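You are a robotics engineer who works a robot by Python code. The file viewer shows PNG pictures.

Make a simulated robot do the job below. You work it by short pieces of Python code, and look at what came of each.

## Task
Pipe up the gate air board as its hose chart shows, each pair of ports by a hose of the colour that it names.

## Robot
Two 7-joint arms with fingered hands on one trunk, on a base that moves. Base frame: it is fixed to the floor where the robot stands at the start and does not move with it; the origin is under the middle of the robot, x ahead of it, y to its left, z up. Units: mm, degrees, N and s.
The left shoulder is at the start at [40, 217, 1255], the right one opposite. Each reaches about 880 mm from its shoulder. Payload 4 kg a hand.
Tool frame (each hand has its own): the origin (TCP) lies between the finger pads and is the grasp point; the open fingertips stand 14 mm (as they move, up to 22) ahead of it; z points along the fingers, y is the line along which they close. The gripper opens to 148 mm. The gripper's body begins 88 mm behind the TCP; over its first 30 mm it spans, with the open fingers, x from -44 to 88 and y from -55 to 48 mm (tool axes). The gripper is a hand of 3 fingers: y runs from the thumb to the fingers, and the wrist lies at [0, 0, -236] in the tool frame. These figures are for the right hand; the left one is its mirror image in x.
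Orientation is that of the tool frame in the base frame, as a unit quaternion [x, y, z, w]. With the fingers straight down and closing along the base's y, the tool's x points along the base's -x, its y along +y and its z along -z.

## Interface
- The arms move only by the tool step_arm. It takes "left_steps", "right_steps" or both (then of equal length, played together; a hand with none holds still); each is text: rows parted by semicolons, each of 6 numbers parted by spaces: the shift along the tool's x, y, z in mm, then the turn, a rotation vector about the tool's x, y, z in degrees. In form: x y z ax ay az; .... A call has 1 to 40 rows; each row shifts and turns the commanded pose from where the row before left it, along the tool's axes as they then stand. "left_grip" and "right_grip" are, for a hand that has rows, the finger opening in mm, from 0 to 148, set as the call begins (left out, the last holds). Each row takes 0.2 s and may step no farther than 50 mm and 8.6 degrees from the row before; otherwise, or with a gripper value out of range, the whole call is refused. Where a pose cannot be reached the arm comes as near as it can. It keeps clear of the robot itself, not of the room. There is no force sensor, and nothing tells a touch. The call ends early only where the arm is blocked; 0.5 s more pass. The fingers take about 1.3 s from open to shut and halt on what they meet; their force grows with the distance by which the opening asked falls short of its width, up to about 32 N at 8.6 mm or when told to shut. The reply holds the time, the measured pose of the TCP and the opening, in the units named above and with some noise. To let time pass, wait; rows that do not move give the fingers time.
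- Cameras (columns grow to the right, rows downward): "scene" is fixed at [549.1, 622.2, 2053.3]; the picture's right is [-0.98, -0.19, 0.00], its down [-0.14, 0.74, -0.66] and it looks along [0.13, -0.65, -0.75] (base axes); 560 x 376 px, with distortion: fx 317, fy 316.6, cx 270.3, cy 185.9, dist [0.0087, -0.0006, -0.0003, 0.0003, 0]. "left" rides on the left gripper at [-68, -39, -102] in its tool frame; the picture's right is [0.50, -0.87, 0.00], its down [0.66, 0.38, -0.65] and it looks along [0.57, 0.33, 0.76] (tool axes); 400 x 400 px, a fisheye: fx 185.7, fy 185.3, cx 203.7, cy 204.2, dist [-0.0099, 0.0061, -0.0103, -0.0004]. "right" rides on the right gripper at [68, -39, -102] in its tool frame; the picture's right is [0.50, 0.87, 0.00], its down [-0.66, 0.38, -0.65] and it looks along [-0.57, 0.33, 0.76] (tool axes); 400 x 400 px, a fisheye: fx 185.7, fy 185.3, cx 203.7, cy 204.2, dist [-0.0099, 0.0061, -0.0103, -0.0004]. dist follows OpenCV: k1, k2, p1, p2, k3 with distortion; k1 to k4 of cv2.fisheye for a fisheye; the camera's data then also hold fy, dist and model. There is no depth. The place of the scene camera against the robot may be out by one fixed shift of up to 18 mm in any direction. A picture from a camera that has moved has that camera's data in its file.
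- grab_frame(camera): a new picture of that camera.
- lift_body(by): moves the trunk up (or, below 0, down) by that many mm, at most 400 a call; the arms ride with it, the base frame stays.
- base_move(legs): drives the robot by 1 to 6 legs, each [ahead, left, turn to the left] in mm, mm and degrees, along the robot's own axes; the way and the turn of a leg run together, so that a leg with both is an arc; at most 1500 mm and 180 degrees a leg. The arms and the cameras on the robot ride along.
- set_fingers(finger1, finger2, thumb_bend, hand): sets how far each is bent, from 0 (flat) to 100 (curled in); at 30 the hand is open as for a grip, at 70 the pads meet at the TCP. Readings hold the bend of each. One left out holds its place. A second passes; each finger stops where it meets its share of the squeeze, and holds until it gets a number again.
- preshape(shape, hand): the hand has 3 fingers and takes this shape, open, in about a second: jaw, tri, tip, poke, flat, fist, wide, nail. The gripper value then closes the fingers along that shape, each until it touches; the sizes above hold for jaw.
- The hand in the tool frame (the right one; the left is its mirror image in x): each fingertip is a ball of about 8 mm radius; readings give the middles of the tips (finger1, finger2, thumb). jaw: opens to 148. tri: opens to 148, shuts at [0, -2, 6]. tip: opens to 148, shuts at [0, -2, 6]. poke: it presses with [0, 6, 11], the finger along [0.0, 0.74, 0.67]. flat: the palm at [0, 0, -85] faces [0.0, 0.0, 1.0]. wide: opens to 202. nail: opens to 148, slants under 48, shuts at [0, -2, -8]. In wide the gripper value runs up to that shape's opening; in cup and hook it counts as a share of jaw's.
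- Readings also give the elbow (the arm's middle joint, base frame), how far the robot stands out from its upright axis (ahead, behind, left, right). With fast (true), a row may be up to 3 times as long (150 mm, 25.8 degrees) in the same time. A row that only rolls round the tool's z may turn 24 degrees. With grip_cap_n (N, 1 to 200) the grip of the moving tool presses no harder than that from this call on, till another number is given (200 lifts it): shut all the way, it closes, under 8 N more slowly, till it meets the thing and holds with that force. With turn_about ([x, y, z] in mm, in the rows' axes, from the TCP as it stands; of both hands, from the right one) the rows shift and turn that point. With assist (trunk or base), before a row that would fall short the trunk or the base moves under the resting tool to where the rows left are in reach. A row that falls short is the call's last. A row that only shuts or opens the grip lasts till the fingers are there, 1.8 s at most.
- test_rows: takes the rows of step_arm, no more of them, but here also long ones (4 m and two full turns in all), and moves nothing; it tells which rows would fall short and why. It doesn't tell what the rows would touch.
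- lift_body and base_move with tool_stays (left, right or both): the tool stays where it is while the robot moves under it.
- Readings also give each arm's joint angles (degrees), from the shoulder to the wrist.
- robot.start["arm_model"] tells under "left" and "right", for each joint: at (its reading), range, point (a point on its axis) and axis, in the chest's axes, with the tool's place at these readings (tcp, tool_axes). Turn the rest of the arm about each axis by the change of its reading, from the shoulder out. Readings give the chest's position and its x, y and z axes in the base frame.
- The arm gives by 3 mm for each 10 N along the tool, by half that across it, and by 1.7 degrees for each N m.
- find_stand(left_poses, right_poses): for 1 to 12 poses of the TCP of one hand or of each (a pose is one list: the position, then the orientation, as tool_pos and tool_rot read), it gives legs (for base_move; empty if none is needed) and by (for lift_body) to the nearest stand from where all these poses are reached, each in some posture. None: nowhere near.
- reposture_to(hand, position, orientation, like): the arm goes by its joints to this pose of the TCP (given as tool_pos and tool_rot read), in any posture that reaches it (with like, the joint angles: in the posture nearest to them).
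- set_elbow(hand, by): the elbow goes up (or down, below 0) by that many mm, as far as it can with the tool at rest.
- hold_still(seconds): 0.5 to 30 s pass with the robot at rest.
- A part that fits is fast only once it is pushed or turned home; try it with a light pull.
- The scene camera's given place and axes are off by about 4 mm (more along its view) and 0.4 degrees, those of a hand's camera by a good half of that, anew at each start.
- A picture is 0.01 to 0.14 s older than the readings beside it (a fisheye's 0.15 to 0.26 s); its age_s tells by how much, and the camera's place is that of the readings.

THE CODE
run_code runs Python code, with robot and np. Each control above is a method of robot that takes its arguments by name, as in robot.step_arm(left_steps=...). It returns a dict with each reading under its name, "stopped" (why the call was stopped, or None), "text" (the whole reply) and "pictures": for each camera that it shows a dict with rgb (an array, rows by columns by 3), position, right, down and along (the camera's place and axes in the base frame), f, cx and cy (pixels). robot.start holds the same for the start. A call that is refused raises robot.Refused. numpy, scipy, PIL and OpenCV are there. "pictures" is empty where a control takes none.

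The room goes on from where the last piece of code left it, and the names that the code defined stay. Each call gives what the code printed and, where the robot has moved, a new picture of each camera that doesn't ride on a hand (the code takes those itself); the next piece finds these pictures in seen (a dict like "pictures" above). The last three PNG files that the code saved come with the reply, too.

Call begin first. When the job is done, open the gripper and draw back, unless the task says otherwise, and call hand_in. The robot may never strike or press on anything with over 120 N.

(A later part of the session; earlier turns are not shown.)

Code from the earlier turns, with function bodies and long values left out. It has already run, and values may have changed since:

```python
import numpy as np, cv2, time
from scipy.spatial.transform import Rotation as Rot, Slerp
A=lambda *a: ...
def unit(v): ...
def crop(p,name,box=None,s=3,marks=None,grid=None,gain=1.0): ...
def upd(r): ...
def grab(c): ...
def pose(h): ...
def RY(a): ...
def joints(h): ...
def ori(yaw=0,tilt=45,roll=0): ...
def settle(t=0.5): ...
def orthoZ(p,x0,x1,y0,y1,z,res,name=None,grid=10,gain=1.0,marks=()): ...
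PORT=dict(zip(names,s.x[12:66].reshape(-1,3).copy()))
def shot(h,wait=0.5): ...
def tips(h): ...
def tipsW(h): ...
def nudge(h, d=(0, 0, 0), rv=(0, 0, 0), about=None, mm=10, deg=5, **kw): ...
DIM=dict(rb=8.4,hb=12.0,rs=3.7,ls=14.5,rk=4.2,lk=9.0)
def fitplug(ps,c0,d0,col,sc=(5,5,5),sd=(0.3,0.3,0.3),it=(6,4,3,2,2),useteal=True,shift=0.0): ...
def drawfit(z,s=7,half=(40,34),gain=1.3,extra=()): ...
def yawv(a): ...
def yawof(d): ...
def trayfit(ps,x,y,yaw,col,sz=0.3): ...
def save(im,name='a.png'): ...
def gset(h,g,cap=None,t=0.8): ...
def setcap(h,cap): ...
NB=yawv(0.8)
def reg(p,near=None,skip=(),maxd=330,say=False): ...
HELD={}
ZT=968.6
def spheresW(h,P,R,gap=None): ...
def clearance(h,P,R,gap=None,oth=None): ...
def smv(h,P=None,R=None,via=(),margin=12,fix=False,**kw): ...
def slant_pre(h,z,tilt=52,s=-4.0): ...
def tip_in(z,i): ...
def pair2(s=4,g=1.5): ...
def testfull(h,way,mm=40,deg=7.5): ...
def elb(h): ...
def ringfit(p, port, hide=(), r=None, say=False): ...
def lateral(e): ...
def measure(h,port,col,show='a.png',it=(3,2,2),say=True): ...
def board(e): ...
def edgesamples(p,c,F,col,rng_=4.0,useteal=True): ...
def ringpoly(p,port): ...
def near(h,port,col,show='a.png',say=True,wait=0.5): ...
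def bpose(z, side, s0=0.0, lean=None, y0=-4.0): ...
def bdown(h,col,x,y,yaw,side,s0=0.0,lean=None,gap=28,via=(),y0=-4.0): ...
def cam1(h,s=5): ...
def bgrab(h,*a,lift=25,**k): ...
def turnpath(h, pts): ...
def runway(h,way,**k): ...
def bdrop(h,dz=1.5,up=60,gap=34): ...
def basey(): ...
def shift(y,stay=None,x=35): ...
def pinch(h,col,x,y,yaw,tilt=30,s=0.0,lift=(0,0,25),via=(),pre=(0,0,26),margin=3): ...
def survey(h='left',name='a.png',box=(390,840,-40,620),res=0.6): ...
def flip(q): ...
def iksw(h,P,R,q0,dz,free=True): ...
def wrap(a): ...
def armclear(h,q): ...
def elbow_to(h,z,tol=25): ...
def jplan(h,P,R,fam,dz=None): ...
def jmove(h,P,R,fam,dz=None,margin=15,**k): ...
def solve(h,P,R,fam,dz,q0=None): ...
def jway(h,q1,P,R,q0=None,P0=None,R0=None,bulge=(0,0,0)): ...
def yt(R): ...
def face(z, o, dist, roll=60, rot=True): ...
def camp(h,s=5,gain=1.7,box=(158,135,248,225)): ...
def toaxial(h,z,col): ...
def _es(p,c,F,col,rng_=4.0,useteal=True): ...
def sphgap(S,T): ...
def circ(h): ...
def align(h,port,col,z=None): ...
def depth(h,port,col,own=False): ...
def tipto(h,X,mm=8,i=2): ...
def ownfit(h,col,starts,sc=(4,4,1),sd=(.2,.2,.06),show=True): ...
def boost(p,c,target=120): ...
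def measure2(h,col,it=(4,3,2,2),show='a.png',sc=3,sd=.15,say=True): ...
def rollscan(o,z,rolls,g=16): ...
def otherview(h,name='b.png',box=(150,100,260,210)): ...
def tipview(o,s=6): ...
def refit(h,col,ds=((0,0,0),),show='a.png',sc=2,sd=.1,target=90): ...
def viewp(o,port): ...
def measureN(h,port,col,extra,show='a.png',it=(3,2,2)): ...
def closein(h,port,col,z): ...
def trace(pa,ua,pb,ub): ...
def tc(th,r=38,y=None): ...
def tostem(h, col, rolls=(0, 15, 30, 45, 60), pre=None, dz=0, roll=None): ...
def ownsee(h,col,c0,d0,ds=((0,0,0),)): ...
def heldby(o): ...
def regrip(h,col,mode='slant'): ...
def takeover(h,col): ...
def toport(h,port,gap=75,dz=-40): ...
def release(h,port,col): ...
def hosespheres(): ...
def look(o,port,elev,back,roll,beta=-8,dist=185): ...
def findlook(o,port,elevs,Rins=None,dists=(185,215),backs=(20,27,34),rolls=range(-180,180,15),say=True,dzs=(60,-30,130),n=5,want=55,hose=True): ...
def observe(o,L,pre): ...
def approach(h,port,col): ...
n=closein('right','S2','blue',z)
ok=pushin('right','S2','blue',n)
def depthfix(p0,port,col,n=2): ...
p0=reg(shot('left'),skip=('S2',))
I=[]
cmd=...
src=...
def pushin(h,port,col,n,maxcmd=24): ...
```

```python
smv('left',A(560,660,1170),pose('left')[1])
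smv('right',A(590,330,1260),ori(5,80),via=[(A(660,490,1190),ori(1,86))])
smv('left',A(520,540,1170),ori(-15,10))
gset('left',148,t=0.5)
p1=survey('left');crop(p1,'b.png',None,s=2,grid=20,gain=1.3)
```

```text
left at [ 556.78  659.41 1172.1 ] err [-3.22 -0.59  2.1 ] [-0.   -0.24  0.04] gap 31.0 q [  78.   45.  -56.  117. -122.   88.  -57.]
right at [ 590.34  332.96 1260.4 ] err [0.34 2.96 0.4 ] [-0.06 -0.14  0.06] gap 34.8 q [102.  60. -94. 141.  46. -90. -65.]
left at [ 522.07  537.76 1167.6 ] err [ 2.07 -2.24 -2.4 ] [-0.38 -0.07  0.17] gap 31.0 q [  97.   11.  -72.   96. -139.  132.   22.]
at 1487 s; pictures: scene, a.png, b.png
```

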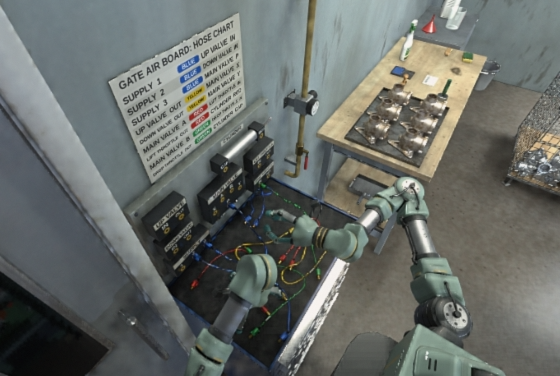

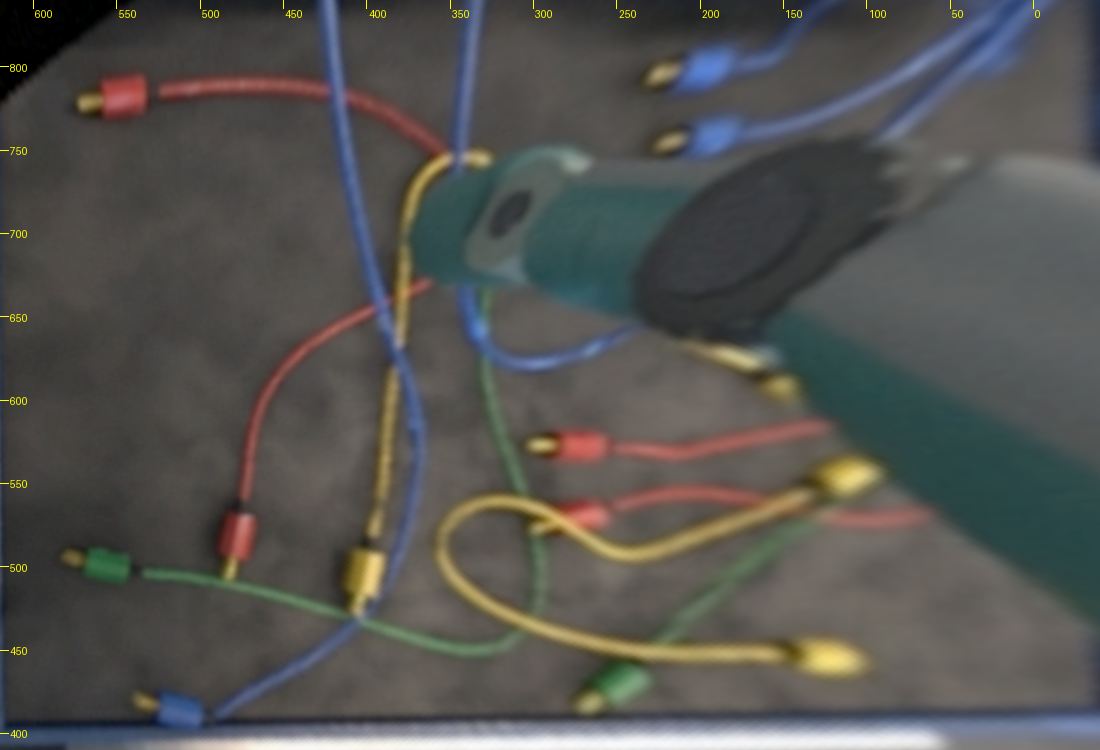

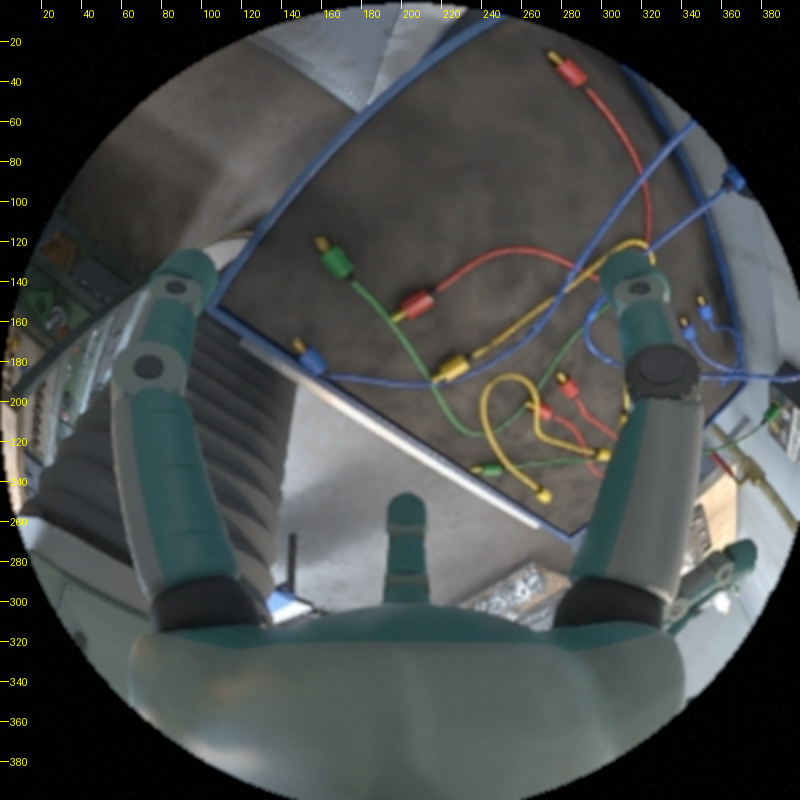

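```python
smv('left',A(470,450,1040),ori(-30,5))
p1=shot('left');orthoZ(p1,395,600,330,590,966,0.22,'a.png',20,1.4)
```

```text
left at [ 466.57  452.99 1041.9 ] err [-3.43  2.99  1.9 ] [-0.01  0.09 -0.2 ] gap 147.2 q [  84.   -1.  -80.   95. -141.  122.   22.]
at 1490 s; pictures: scene, a.png
```

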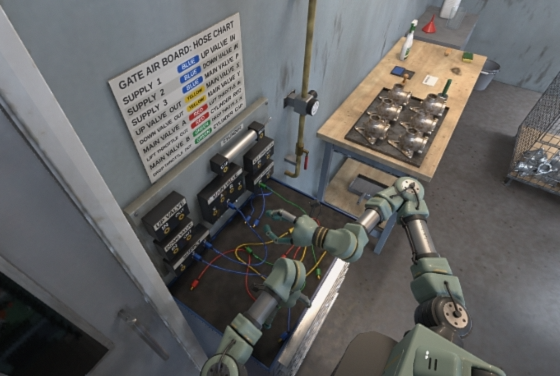

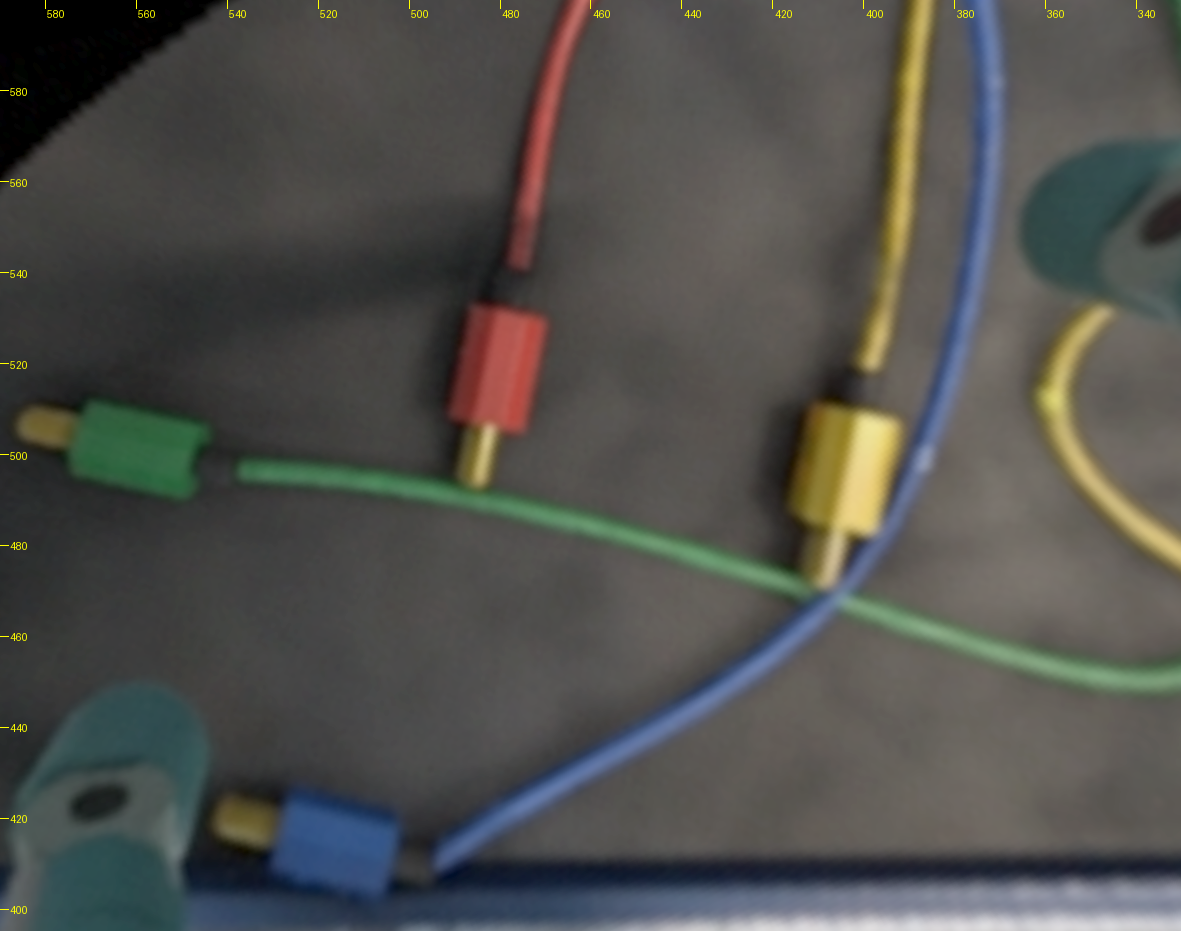

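```python
h='left'
upd(robot.preshape(shape='poke',hand=h));print(tips(h))
smv(h,A(402,517,1015),ori(-90,0))
tipto(h,(402,516,992));tipto(h,(402,516,984),mm=3);print(tipsW(h)[2]);I=[camp(h,gain=1.4)]
nudge(h,(9,0,-1),mm=3);I.append(camp(h,gain=1.4));print(tipsW(h)[2])
save(np.hstack(I))
```

```text
[[-14.4   8.6 -30. ]
 [ 15.3   9.3 -30.2]
 [  0.1   1.7   4.8]]
left at [ 405.77  517.07 1011.9 ] err [ 3.77  0.07 -3.1 ] [-0.07 -0.25 -0.02] gap 0.0 q [  88.    8.  -88.  113. -129.  113.  -22.]
[401.37 516.05 984.1 ]
[410.32 515.22 982.3 ]
at 1498 s; pictures: scene, a.png
```

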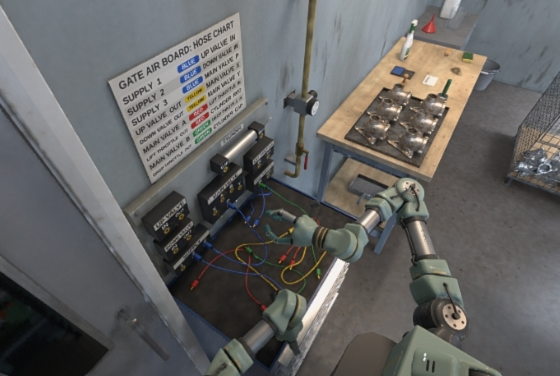

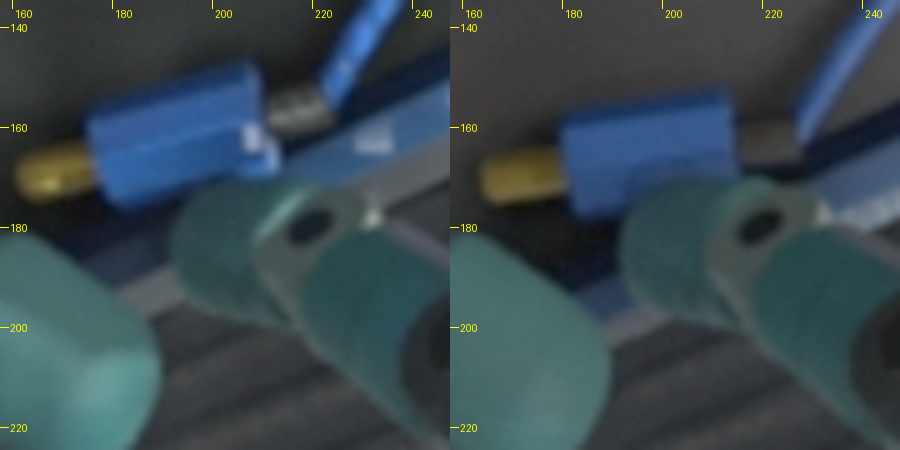

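```python
I=[]
for d in((7,1,-3),(7,0,-4),(16,0,-1)):
    nudge(h,d,mm=3);I.append(camp(h,gain=1.4));print(tipsW(h)[2])
save(np.hstack(I),'b.png')
nudge(h,(-4,0,50),mm=10);upd(robot.preshape(shape='jaw',hand=h))
p1=shot('left');orthoZ(p1,395,600,330,590,966,0.35,'a.png',20,1.4)
```

```text
[418.06 515.18 980.3 ]
[425.15 514.64 975.  ]
[443.08 515.5  974.1 ]
at 1506 s; pictures: scene, b.png, a.png
```

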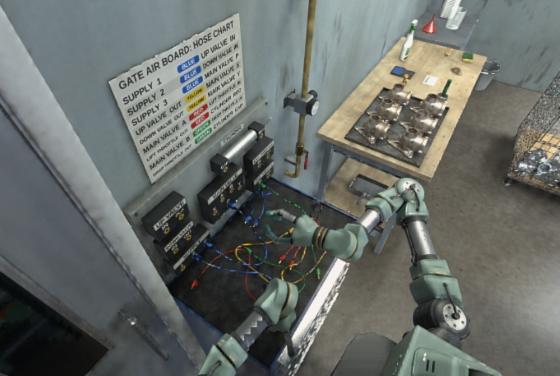

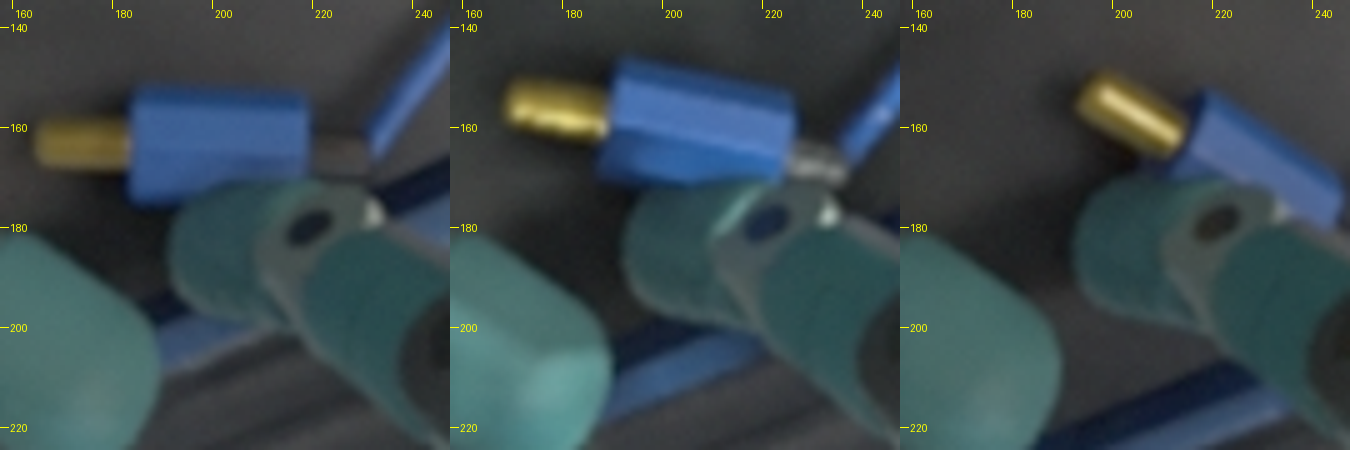

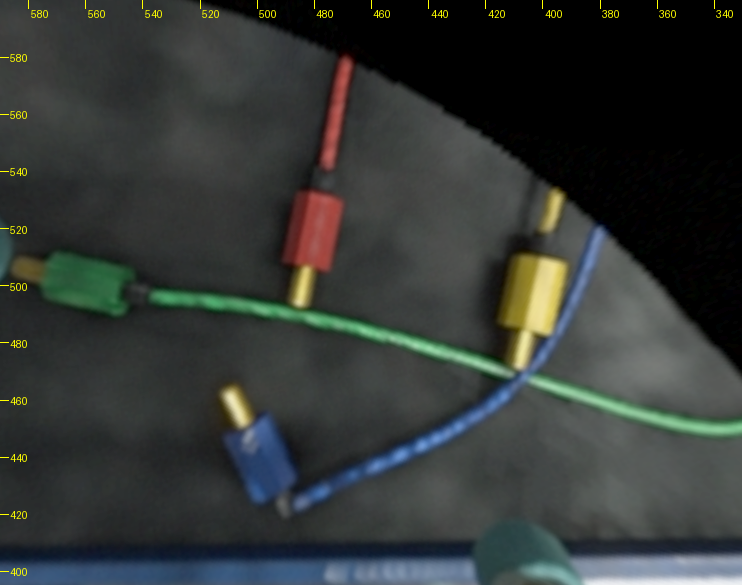

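```python
z=trayfit([p1],439,499,22,'blue')
for tilt in(20,25,30,36):
    for s in(0,2):
        P,R=slant_pre('left',z,tilt,s);print(tilt,s,{k:round(v,1) for k,v in clearance('left',P,R,21).items() if v<20},solve('left',P,R,1,0,joints('left'))[:2])
```

```text
plug [441.49 498.46 968.77] yaw 26.3 [(59, 30)] rms 0.40
20 0 {'tray': np.float64(0.6), 'rimF': np.float64(1.3)} (array([  90.97,   -1.7 , -100.85,  108.34, -144.52,  115.27,   99.17]), np.float64(19.47688492270504))
20 2 {'tray': np.float64(0.6), 'rimF': np.float64(2.8)} (array([  90.97,   -1.5 , -100.85,  108.19, -144.52,  115.15,   98.9 ]), np.float64(19.483926057461787))
25 0 {'tray': np.float64(0.2), 'rimF': np.float64(-0.0)} (array([  91.1 ,   -4.06, -102.41,  109.45, -150.04,  120.09,   99.94]), np.float64(13.956275276432876))
25 2 {'tray': np.float64(0.2), 'rimF': np.float64(1.5)} (array([  91.1 ,   -3.85, -102.41,  109.32, -150.05,  119.94,   99.7 ]), np.float64(13.953937902876191))
30 0 {'tray': np.float64(-0.1), 'rimF': np.float64(-1.2)} (array([  91.27,   -6.6 , -104.33,  110.2 , -155.39,  124.99,  100.32]), np.float64(8.605813572489893))
30 2 {'tray': np.float64(-0.1), 'rimF': np.float64(0.3)} (array([  91.27,   -6.36, -104.33,  110.09, -155.41,  124.82,  100.1 ]), np.float64(8.593782730845447))
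36 0 {'tray': np.float64(-0.6), 'rimF': np.float64(-2.6)} (array([  91.52,   -9.85, -107.07,  110.62, -161.55,  130.89,  100.34]), np.float64(2.449096725447589))
36 2 {'tray': np.float64(-0.6), 'rimF': np.float64(-0.9)} (array([  91.51,   -9.6 , -107.08,  110.54, -161.57,  130.71,  100.15]), np.float64(2.4250818177118276))
at 1506 s; pictures: none, as the robot has not moved
```

```python
h='left'
gset(h,44,cap=12,t=0.5);elbow_to(h,1300)
z=pinch(h,'blue',441.5,498.5,26,tilt=23,s=2.5,lift=(6,0,25),via=[(A(450,500,1030),ori(-30,10))])
print(joints(h))
```

```text
left at [ 446.69  500.94 1004.1 ] err [-1.16 -0.66  0.15] [-0.01 -0.03 -0.14] gap 42.8 q [  94.   -3. -100.  110. -146.  119.   99.]
plug [442.41 498.71 968.6 ] yaw 26.1 [(48, 34)] rms 0.38
down [ 0.25 -1.57  0.05] [-15.7   7.9   5.9  15.1   8.5   6.4   0.3 -18.8   6.1]
closed [-13.6   6.2   5.1  13.6   6.    5.2   0.3  -7.6   6.2] [67.0, 67.0, 69.0]
held [-14.3   5.1   5.   13.7   3.9   4.9   0.4 -12.2   5.4] [-0.84  9.24  3.89] [-0.01 -0.92  0.4 ]
[  93.5   -3.  -102.9  108.7 -144.6  114.8  100.7]
at 1535 s; pictures: scene, a.png
```

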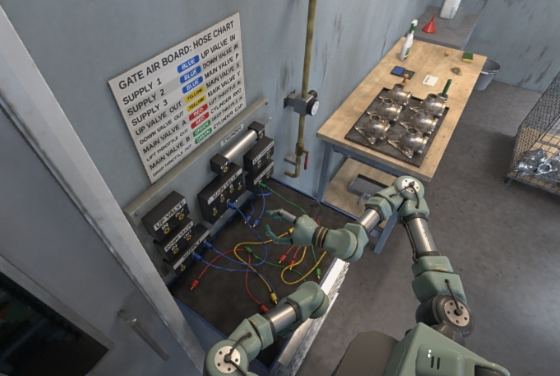

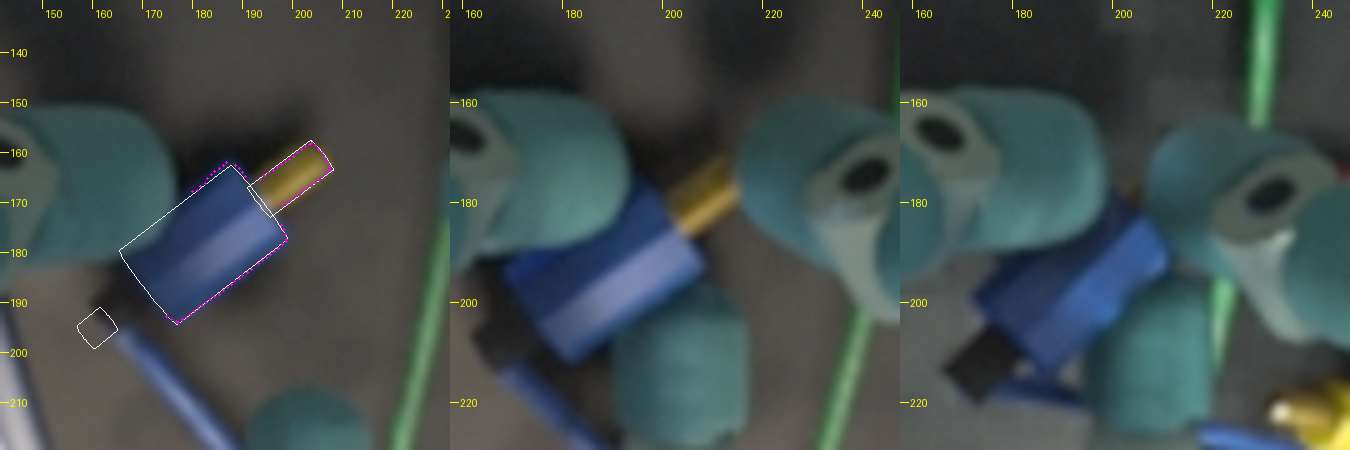

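```python
way=turnpath(h,[(460,490,1005,30),(452,450,1000,58)])
print(testfull(h,way)['text'][:200])
runway(h,way,mm=12,deg=5);print(joints(h))
P,R=pose(h);print(P+R.apply(HELD['c']),R.apply(HELD['d']))
p1=shot('left');crop(p1,'a.png',None,s=2,gain=1.3)
```

```text
left hand would fall short: row 8 (row 8: the arm would meet the other arm; short by 8.0 mm and 6.0 degrees; another posture of the arm reaches the last pose; with assist the robot looks for a place f
Traceback (most recent call last):
  File "code198", line 3, in <module>
    runway(h,way,mm=12,deg=5);print(joints(h))
    ~~~~~~^^^^^^^^^^^^^^^^^^^
Exception: too close: {'other': -28}
at 1535 s; pictures: scene
```

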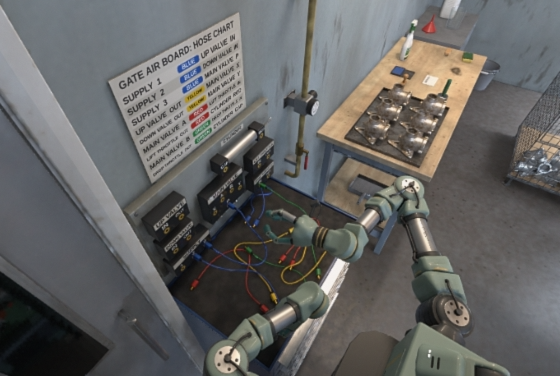

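```python
smv('right',A(610,130,1280),ori(5,80))
way=turnpath(h,[(460,490,1005,30),(452,450,1000,58)])
runway(h,way,mm=12,deg=5);print(joints(h))
P,R=pose(h);print(P+R.apply(HELD['c']),R.apply(HELD['d']))
bdrop(h,dz=2,up=50,gap=30)
gset(h,148,t=0.5)
smv(h,A(490,480,1120),ori(-15,10))
p1=survey('left')
```

```text
right at [ 608.21  128.67 1280.7 ] err [-1.79 -1.33  0.7 ] [-0.06 -0.14  0.06] gap 34.8 q [ 101.   86.  -91.  120.   48.  -40. -111.]
left at [ 450.33  451.77 1000.1 ] err [-1.67  1.77  0.1 ] [ 0.13  0.02 -0.08] gap 6.1 q [  89.  -17.  -98.   75. -139.  133.  127.]
[  89.3  -16.9  -98.3   75.  -139.2  132.6  126.9]
[448.72 444.94 992.89] [ 0.1   0.99 -0.  ]
left at [ 487.06  480.   1120.9 ] err [-2.94 -0.    0.9 ] [ 0.12 -0.04 -0.05] gap 147.5 q [ 104.    4.  -89.   98. -120.  106.   45.]
at 1551 s; pictures: scene, a.png
```

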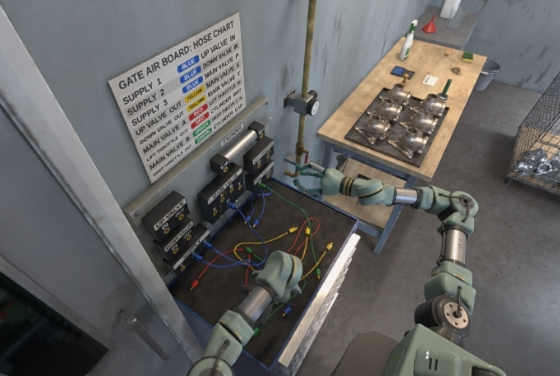

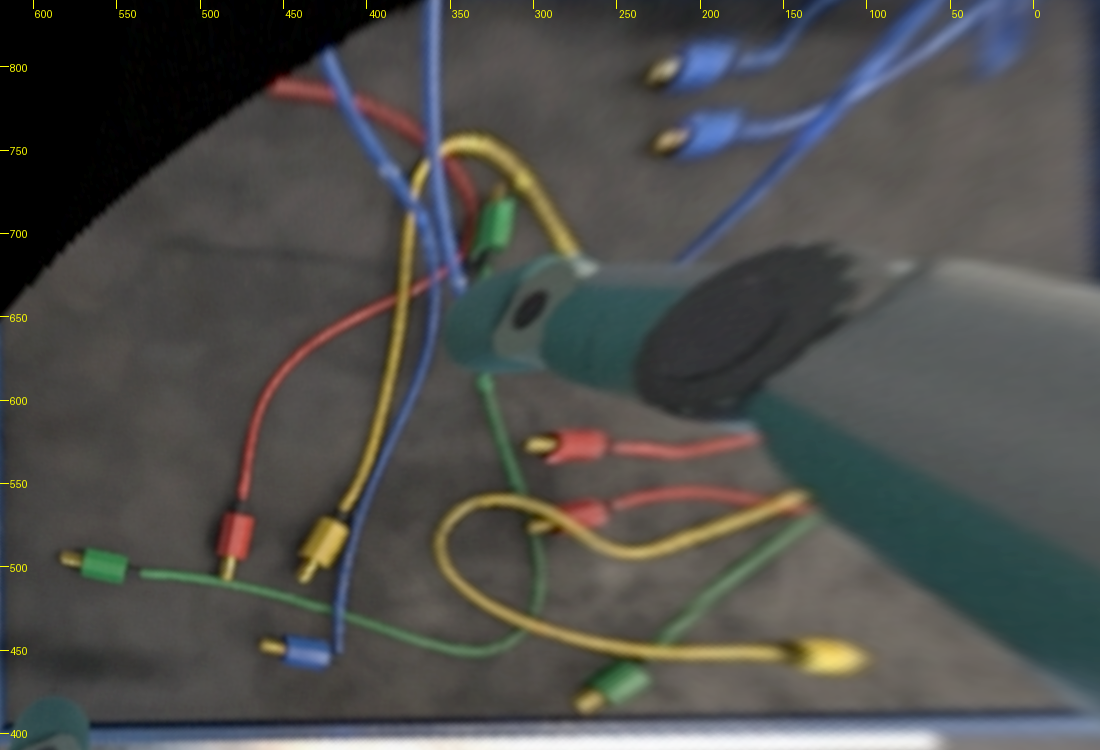

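```python
gset('left',20,t=0.5);smv('left',A(480,700,1200),ori(-20,15))
z=trayfit([p1],756,200,97,'blue')
by=basey();H=hosespheres()
for lean in(16,20):
  for yaw in(90,96):
    P,R=bpose(dict(c=A(756,200,ZT),d=yawv(yaw)),1,-1.5,(0,-lean,0))
    print(lean,yaw,P.round(1),{k:round(v) for k,v in clearance('right',P+A(0,0,32),R,50).items() if v<40},'hose',round(sphgap(spheresW('right',P+A(0,0,32),R,50),H)))
    for b in(420,340,280):
        q,m,E=solve('right',P+A(0,by-b,30),R,1,60);print('   base',b,None if q is None else q.round(),round(m))
```

```text
left at [ 478.97  701.03 1202.2 ] err [-1.03  1.03  2.2 ] [0.15 0.3  0.13] gap 19.5 q [ 114.   41.  -87.  119. -112.  109.   25.]
plug [755.22 203.53 968.61] yaw 96.8 [(12, 3)] rms 0.66
16 90 [758.2 198.5 979.8] {'tray': 28, 'blocksR': 12, 'main': 18} hose 13
   base 420 [ 103.   12. -144.   45.  -63.   62. -178.] -6
   base 340 [ 103.    3. -144.   42.  -63.   63. -171.] 1
   base 280 None -99
16 96 [758.3 198.9 979.7] {'tray': 28, 'wall': 36, 'blocksR': 8, 'main': 18} hose 13
   base 420 [ 103.   12. -144.   45.  -63.   62.  176.] -4
   base 340 [ 103.    3. -144.   42.  -63.   63. -177.] -5
   base 280 None -99
20 90 [757.7 198.5 981.1] {'tray': 27, 'blocksR': 17, 'main': 26} hose 10
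   base 420 [ 103.   17. -134.   54.  -80.   59. -166.] 6
   base 340 [ 103.    8. -135.   51.  -79.   59. -160.] 12
   base 280 [ 103.   -2. -143.   45.  -67.   58. -160.] 4
20 96 [757.8 198.9 981. ] {'tray': 27, 'wall': 38, 'blocksR': 12, 'main': 25} hose 12
   base 420 [ 103.   17. -134.   53.  -80.   59. -172.] 0
   base 340 [ 103.    8. -135.   51.  -79.   59. -166.] 6
   base 280 [ 103.   -2. -144.   45.  -66.   58. -167.] 3
at 1556 s; pictures: scene
```

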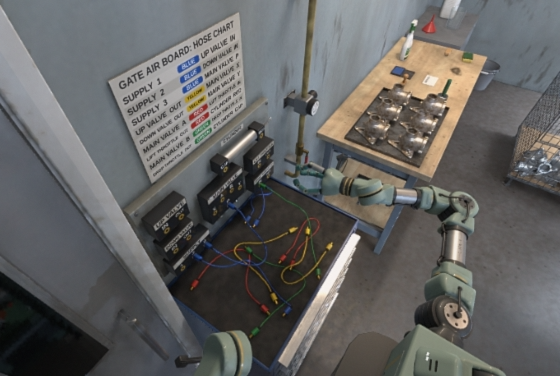

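```python
src='''
def bpose(z,side,s0=0.0,lean=None,y0=-4.0):
    R=ori(yawof(z['d'])+90*side+OPT.get('bias',0),0)
    if lean is not None: R=Rot.from_rotvec(A(lean),degrees=True)*R
    c=z['c'].copy();c[2]=ZT
    P=c+s0*yawv(yawof(z['d']))-R.apply([0,y0,6])
    low=min(R.apply([x,y,6])[2] for x,y in((17,10),(-17,10),(0,-20)))
    P[2]=968.0-low+(0.0 if lean is None else 0.03*np.linalg.norm(lean))
    return P,R
'''
open('lib13.py','a').write(src);exec(src)
shift(345);h='right'
gset(h,50,cap=12,t=0.5)
Rl=RY(-20)*ori(180,0)
smv(h,A(590,150,1260),ori(5,80))
jmove(h,A(580,190,1170),ori(90,20),1,50)
smv(h,A(600,200,1090),Rl,via=[(A(580,190,1140),RY(-10)*ori(140,0))]);elbow_to(h,1320)
print(joints(h))
OPT['bias']=-6
z=bgrab(h,'blue',755,202,97,1,s0=-1.5,lean=(0,-20,0),via=[(A(700,200,1020),Rl)],lift=12)
OPT['bias']=0;print(joints(h))
```

```text
base [ 40.71 350.92   0.  ] -23.9
right at [ 591.07  151.01 1260.9 ] err [1.07 1.01 0.9 ] [-0.01  0.12  0.04] gap 50.7 q [  98.   53.  -89.  141.   50. -100.  -62.]
q [  98.   53.  -89.  141.   50. -100.  -62.] -> [  98.   36.  -79.   83. -108.  112.  -76.] box [ 580.  153. 1170.] [ 591.  190. 1257.] hand clr {} arm clr {}
right at [ 579.15  190.08 1171.  ] err [-0.85  0.08  1.  ] [-0.04 -0.34 -0.09] gap 50.7 q [ 130.   29. -135.   86.  -55.   73.  -81.]
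elbow [ 335.93  -34.21 1456.6 ]
right at [ 599.74  196.88 1088.7 ] err [-0.26 -3.12 -1.3 ] [-0.11  0.09 -0.18] gap 50.7 q [ 123.   26. -129.  104. -103.   64. -125.]
[ 100.    33.9  -94.4  104.1 -131.    99.  -139.6]
right at [ 753.29  201.6  1011.8 ] err [-3.6   1.02 -1.28] [-0.01  0.42 -0.13] gap 50.7 q [  90.   16.  -95.   55. -124.   83. -164.]
plug [753.46 205.   968.51] yaw 98.2 [(71, 31)] rms 0.81
Traceback (most recent call last):
  File "code201", line 20, in <module>
    z=bgrab(h,'blue',755,202,97,1,s0=-1.5,lean=(0,-20,0),via=[(A(700,200,1020),Rl)],lift=12)
Exception: poor fit
at 1576 s; pictures: scene, a.png
```

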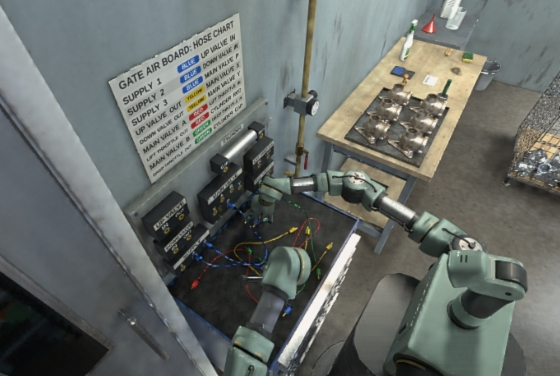

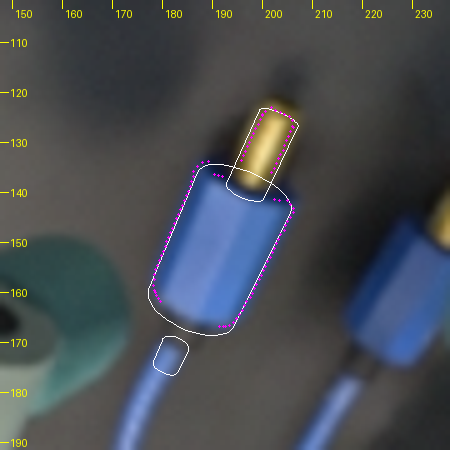

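```python
s=open('lib11.py').read();i=s.index('def bdown');j=s.index('def cam1');f=s[i:j].replace("z['rms']>0.8","z['rms']>1.1")
open('lib13.py','a').write(f);exec(f)
OPT['bias']=-6
z=bgrab(h,'blue',753.5,205,98,1,s0=-1.5,lean=(0,-20,0),lift=10)
OPT['bias']=0;print(joints(h))
```

```text
right at [ 756.8   205.07 1012.8 ] err [ 1.39  1.42 -0.27] [-0.16  0.04  0.27] gap 50.7 q [  90.   15.  -95.   54. -124.   83. -165.]
plug [753.12 205.46 968.66] yaw 98.1 [(64, 30)] rms 0.60
down [ 1.17 -0.44  1.68] [ 18.   10.6   5.7 -19.8  11.2   5.8   0.4 -21.9   5.1]
held [ 6.7  4.   6.3 -5.5  3.5  7.1  0.1 -7.3  6. ] 0.1
[  86.4   15.6  -92.5   53.7 -126.8   81.8 -165.2]
at 1593 s; pictures: scene, a.png
```

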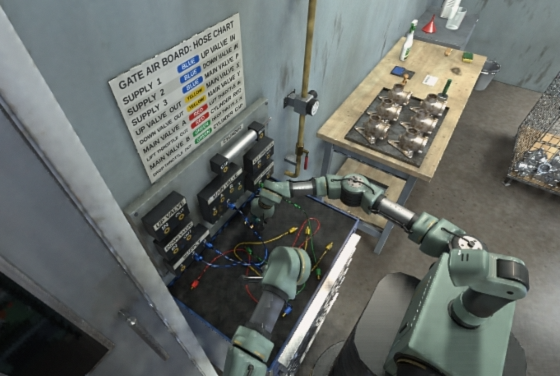

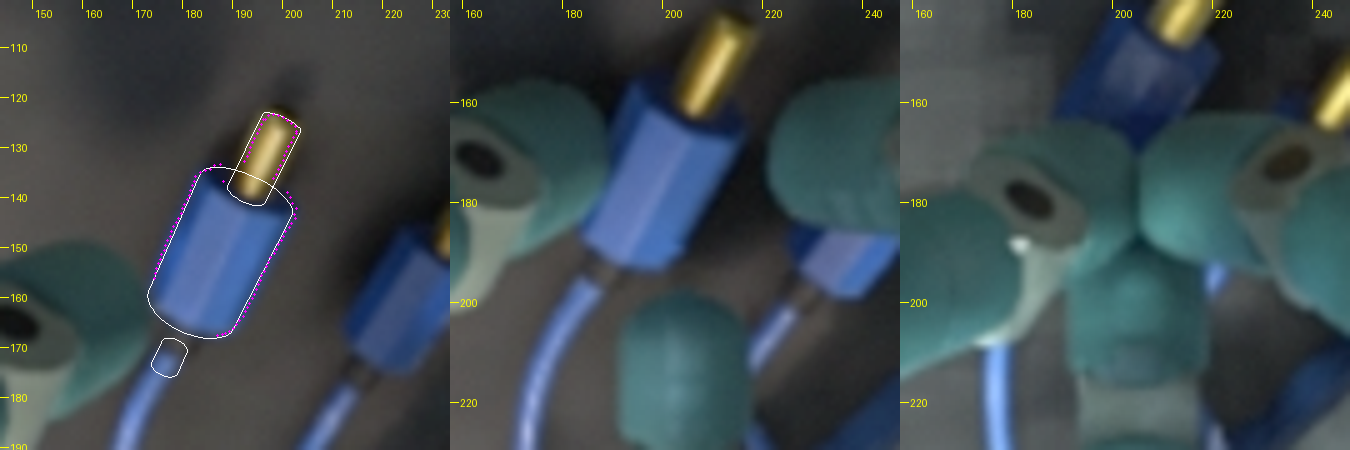

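```python
f2=f.replace("nudge(h,P+A(0,0,-0.8)-avgpose(h,2)[0],mm=3)","nudge(h,P+A(0,0,-0.8)-avgpose(h,2)[0],mm=3)\n    dz=avgpose(h,2)[0][2]-P[2]\n    if dz>0.2: nudge(h,(0,0,-dz-0.6),mm=3)")
open('lib13.py','a').write(f2);exec(f2)
gset(h,40,t=0.6);nudge(h,(-5,0,18),mm=6)
p=shot(h);z=trayfit([p],750,209,96,'blue')
OPT['bias']=-6
z=bgrab(h,'blue',*z['c'][:2],yawof(z['d']),1,s0=0.5,lean=(0,-16.5,0),gap=27,lift=10)
OPT['bias']=0;print(joints(h))
```

```text
plug [755.46 211.03 968.47] yaw 93.7 [(71, 32)] rms 0.81
right at [ 756.77  210.72 1012.4 ] err [-0.79 -0.65  0.48] [-0.1   0.11 -0.07] gap 50.5 q [  89.   12.  -93.   46. -124.   87. -168.]
plug [755.32 211.46 968.58] yaw 93.3 [(69, 30)] rms 0.72
down [0.41 0.66 0.23] [ 17.7  11.2   6.  -17.   11.2   5.4  -0.3 -21.2   6.4]
held [ 11.    6.3   3.7 -11.3   7.1   5.3   0.  -16.1   4.5] 17.0
[  86.6   11.1  -93.3   45.1 -123.7   84.4 -166.2]
at 1616 s; pictures: scene, a.png
```

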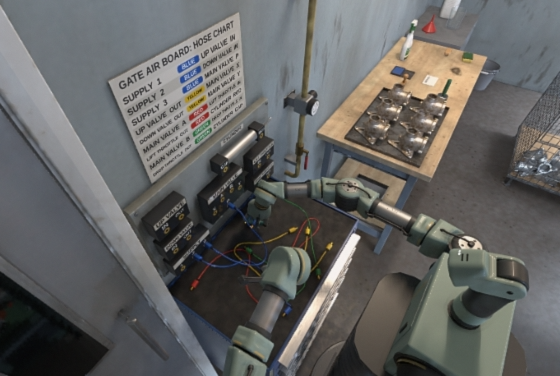

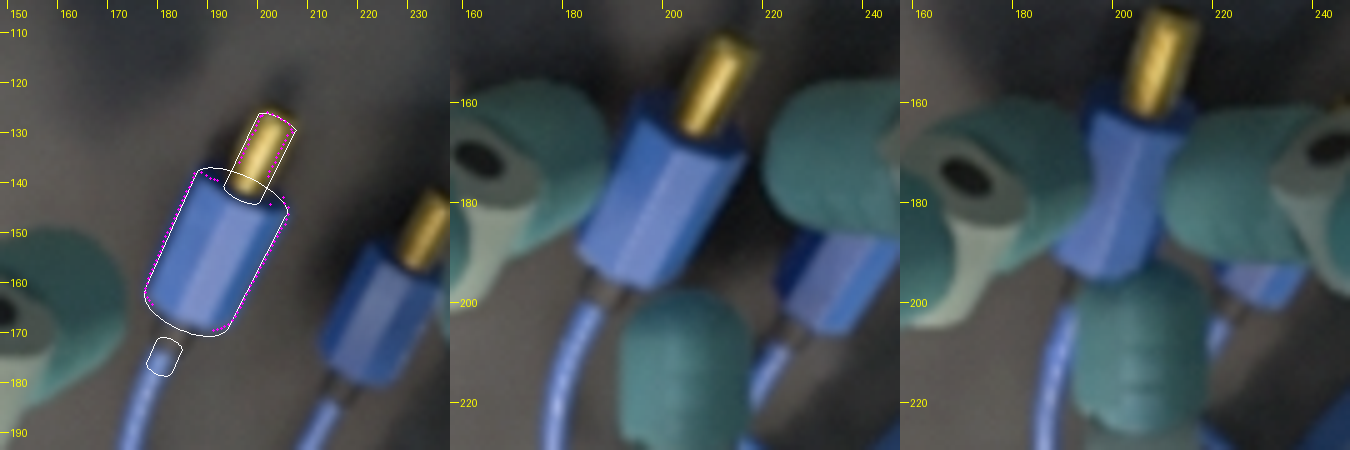

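```python
P,R=pose(h)
z=ownfit(h,'blue',[(A(3,-3,8),-15),(A(3,-3,8),0)],show=False)
smv('left',A(470,620,1250),pose('left')[1])
R1=RY(-20)*ori(160,0)
smv(h,A(560,205,1130),R1,via=[(A(680,210,1000),R),(A(600,205,1050),R1)],mm=15)
I=[np.array(crop(grab('scene'),None,(170,130,370,330),s=3,gain=1.3))]
smv(h,A(540,190,1280),R1,mm=15)
I.append(np.array(crop(grab('scene'),None,(170,130,370,330),s=3,gain=1.3)));save(np.hstack(I));print(tips(h).ravel())
crop(shot(h),'b.png',None,s=2,gain=1.3)
```

```text
in hand [ 1.71 -4.26 13.26] [ 0.71 -0.06  0.7 ] yaw -5 [(30, 35)] rms 0.98
left at [ 469.79  617.7  1247.9 ] err [-0.21 -2.3  -2.1 ] [0. 0. 0.] gap 19.5 q [ 124.   59.  -91.  116. -110.  117.    1.]
Traceback (most recent call last):
  File "code204", line 5, in <module>
    smv(h,A(560,205,1130),R1,via=[(A(680,210,1000),R),(A(600,205,1050),R1)],mm=15)
    ~~~^^^^^^^^^^^^^^^^^^^^^^^^^^^^^^^^^^^^^^^^^^^^^^^^^^^^^^^^^^^^^^^^^^^^^^^^^^^
Exception: too close: {'tray': 10}
at 1619 s; pictures: scene
```

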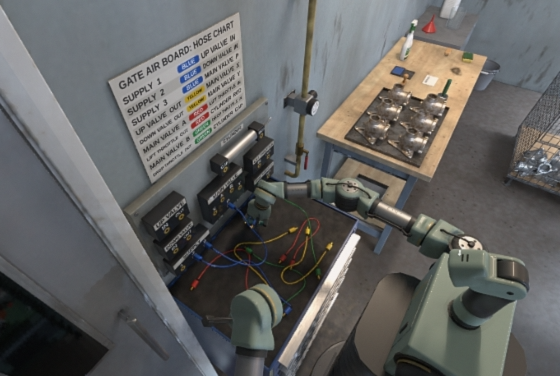

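```python
HELD['c']=A(2,-3,8.5);HELD['d']=unit([1,-0.22,0])
smv(h,A(560,205,1130),R1,via=[(A(680,210,1003),R),(A(600,205,1050),R1)],mm=15,margin=5)
I=[np.array(crop(grab('scene'),None,(170,130,370,330),s=3,gain=1.3))]
smv(h,A(540,190,1280),R1,mm=15)
I.append(np.array(crop(grab('scene'),None,(170,130,370,330),s=3,gain=1.3)));save(np.hstack(I));print(tips(h).ravel())
crop(shot(h),'b.png',None,s=2,gain=1.3)
```

```text
right at [ 558.27  204.17 1130.4 ] err [-1.73 -0.83  0.4 ] [ 0.18  0.12 -0.52] gap 15.3 q [ 103.   35.  -90.  112. -131.  107. -117.]
right at [ 538.7   191.72 1278.5 ] err [-1.3   1.72 -1.5 ] [0.15 0.05 0.11] gap 15.3 q [ 122.   34.  -88.  102. -119.  118. -132.]
[  6.5   6.5   3.5  -7.6   7.4   3.8   0.4 -15.7   6.1]
at 1628 s; pictures: scene, a.png, b.png
```

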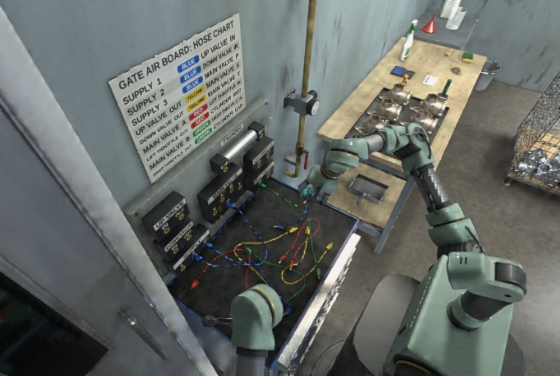

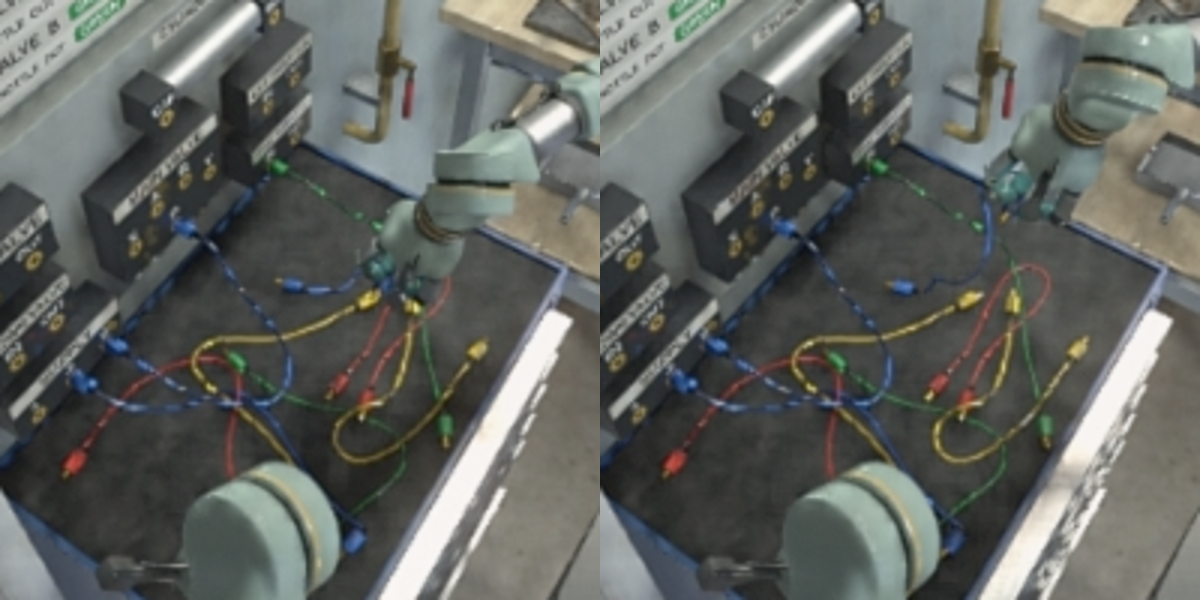

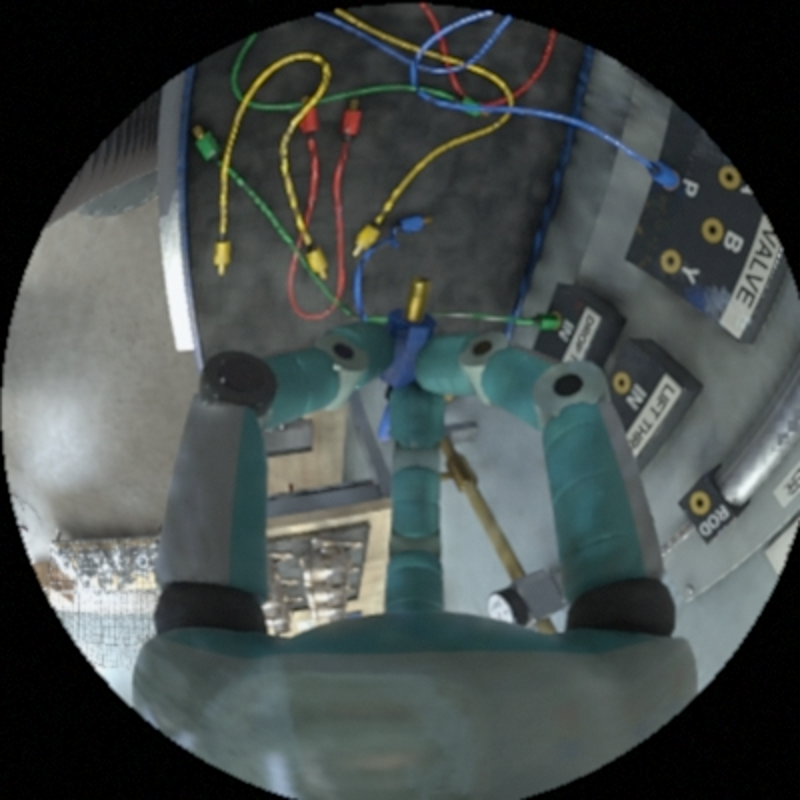

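```python
R2=RY(-30)*ori(155,0)
smv(h,A(560,215,1370),R2,mm=12)
I=[np.array(crop(grab('scene'),None,(170,100,390,320),s=3,gain=1.3))]
smv(h,A(540,230,1440),R2,mm=10);settle(1.5)
I.append(np.array(crop(grab('scene'),None,(170,100,390,320),s=3,gain=1.3)));save(np.hstack(I));print(tips(h).ravel(),elb(h))
crop(shot('left'),'b.png',None,s=2,grid=20,gain=1.3)
```

```text
right at [ 560.66  216.31 1370.9 ] err [0.66 1.31 0.9 ] [-0.32 -0.34  0.12] gap 16.1 q [ 130.   28.  -86.   93. -123.  120. -132.]
right at [ 539.42  230.24 1440.7 ] err [-0.58  0.24  0.7 ] [0.09 0.1  0.14] gap 15.7 q [ 138.   24.  -88.   82. -118.  125. -140.]
[  6.5   6.5   3.5  -7.1   6.6   2.9  -0.2 -16.2   4.6] [ 302.94   11.79 1513.7 ]
at 1636 s; pictures: scene, a.png, b.png
```

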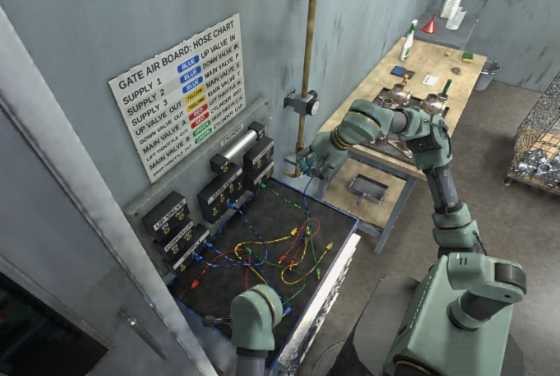

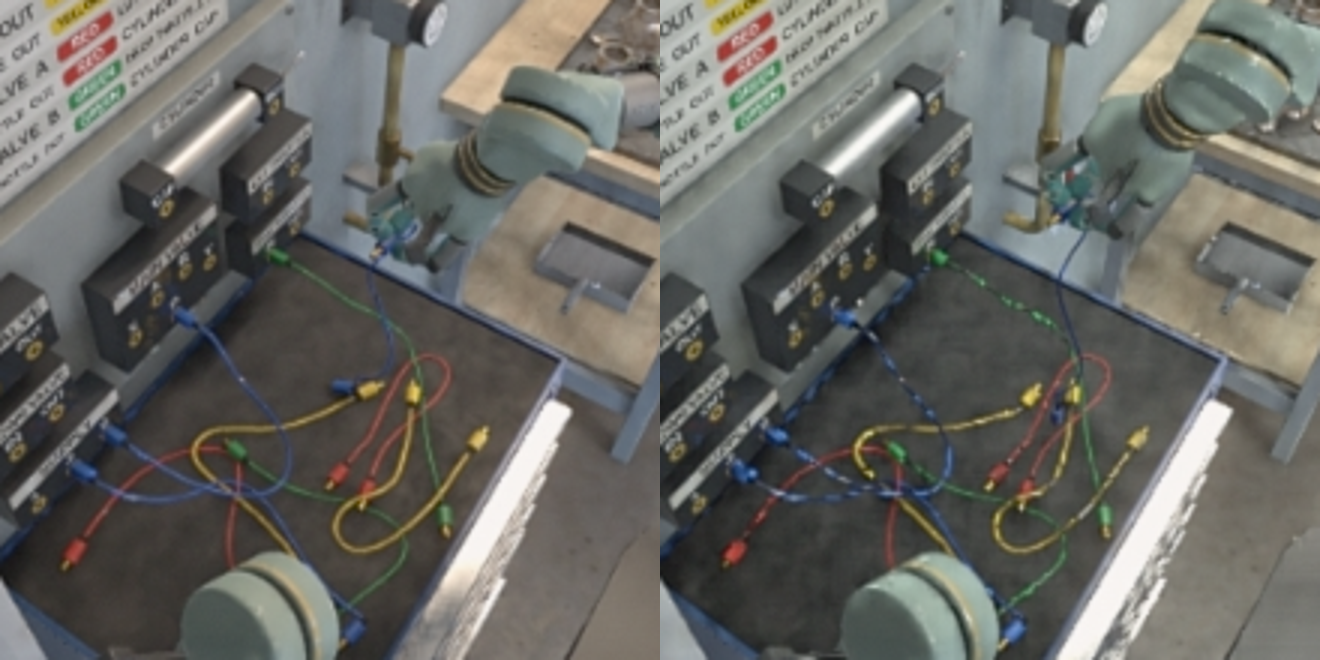

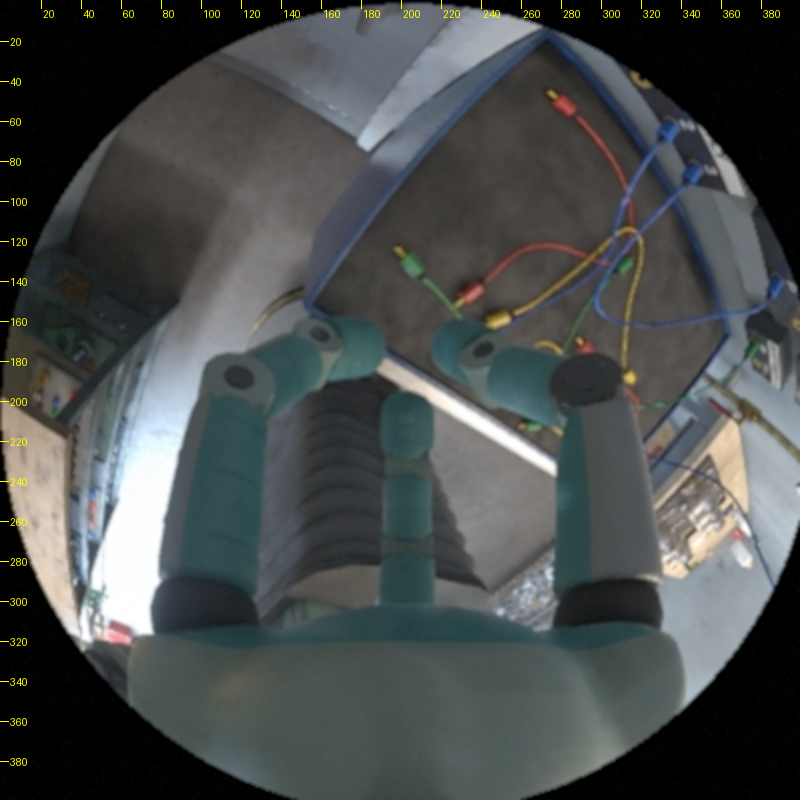

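```python
smv(h,A(505,240,1475),R2,mm=10);settle(1.0)
shift(590);settle(2.0)
smv('left',A(500,800,1200),ori(-70,45))
gset('left',148,t=0.5)
pl=shot('left');ps=grab('scene')
crop(pl,'b.png',None,s=2,grid=20,gain=1.3);crop(ps,'a.png',(150,130,390,370),s=4,grid=20,gain=1.3);print(pose(h)[0],tips(h).ravel())
```

```text
right at [ 504.72  237.51 1474.4 ] err [-0.28 -2.49 -0.6 ] [0.09 0.1  0.14] gap 15.6 q [ 144.   22.  -89.   80. -116.  129. -142.]
base [ 29.19 584.73   0.  ] -23.8
left at [ 501.71  798.9  1198.9 ] err [ 1.71 -1.1  -1.1 ] [ 0.29 -0.23 -0.17] gap 19.4 q [ 98.  68. -78. 113. -84.  77. -46.]
[ 499.2   478.37 1474.5 ] [  7.4   6.3   3.1  -8.3   6.7   4.1  -0.4 -15.1   5.4]
at 1649 s; pictures: scene, b.png, a.png
```

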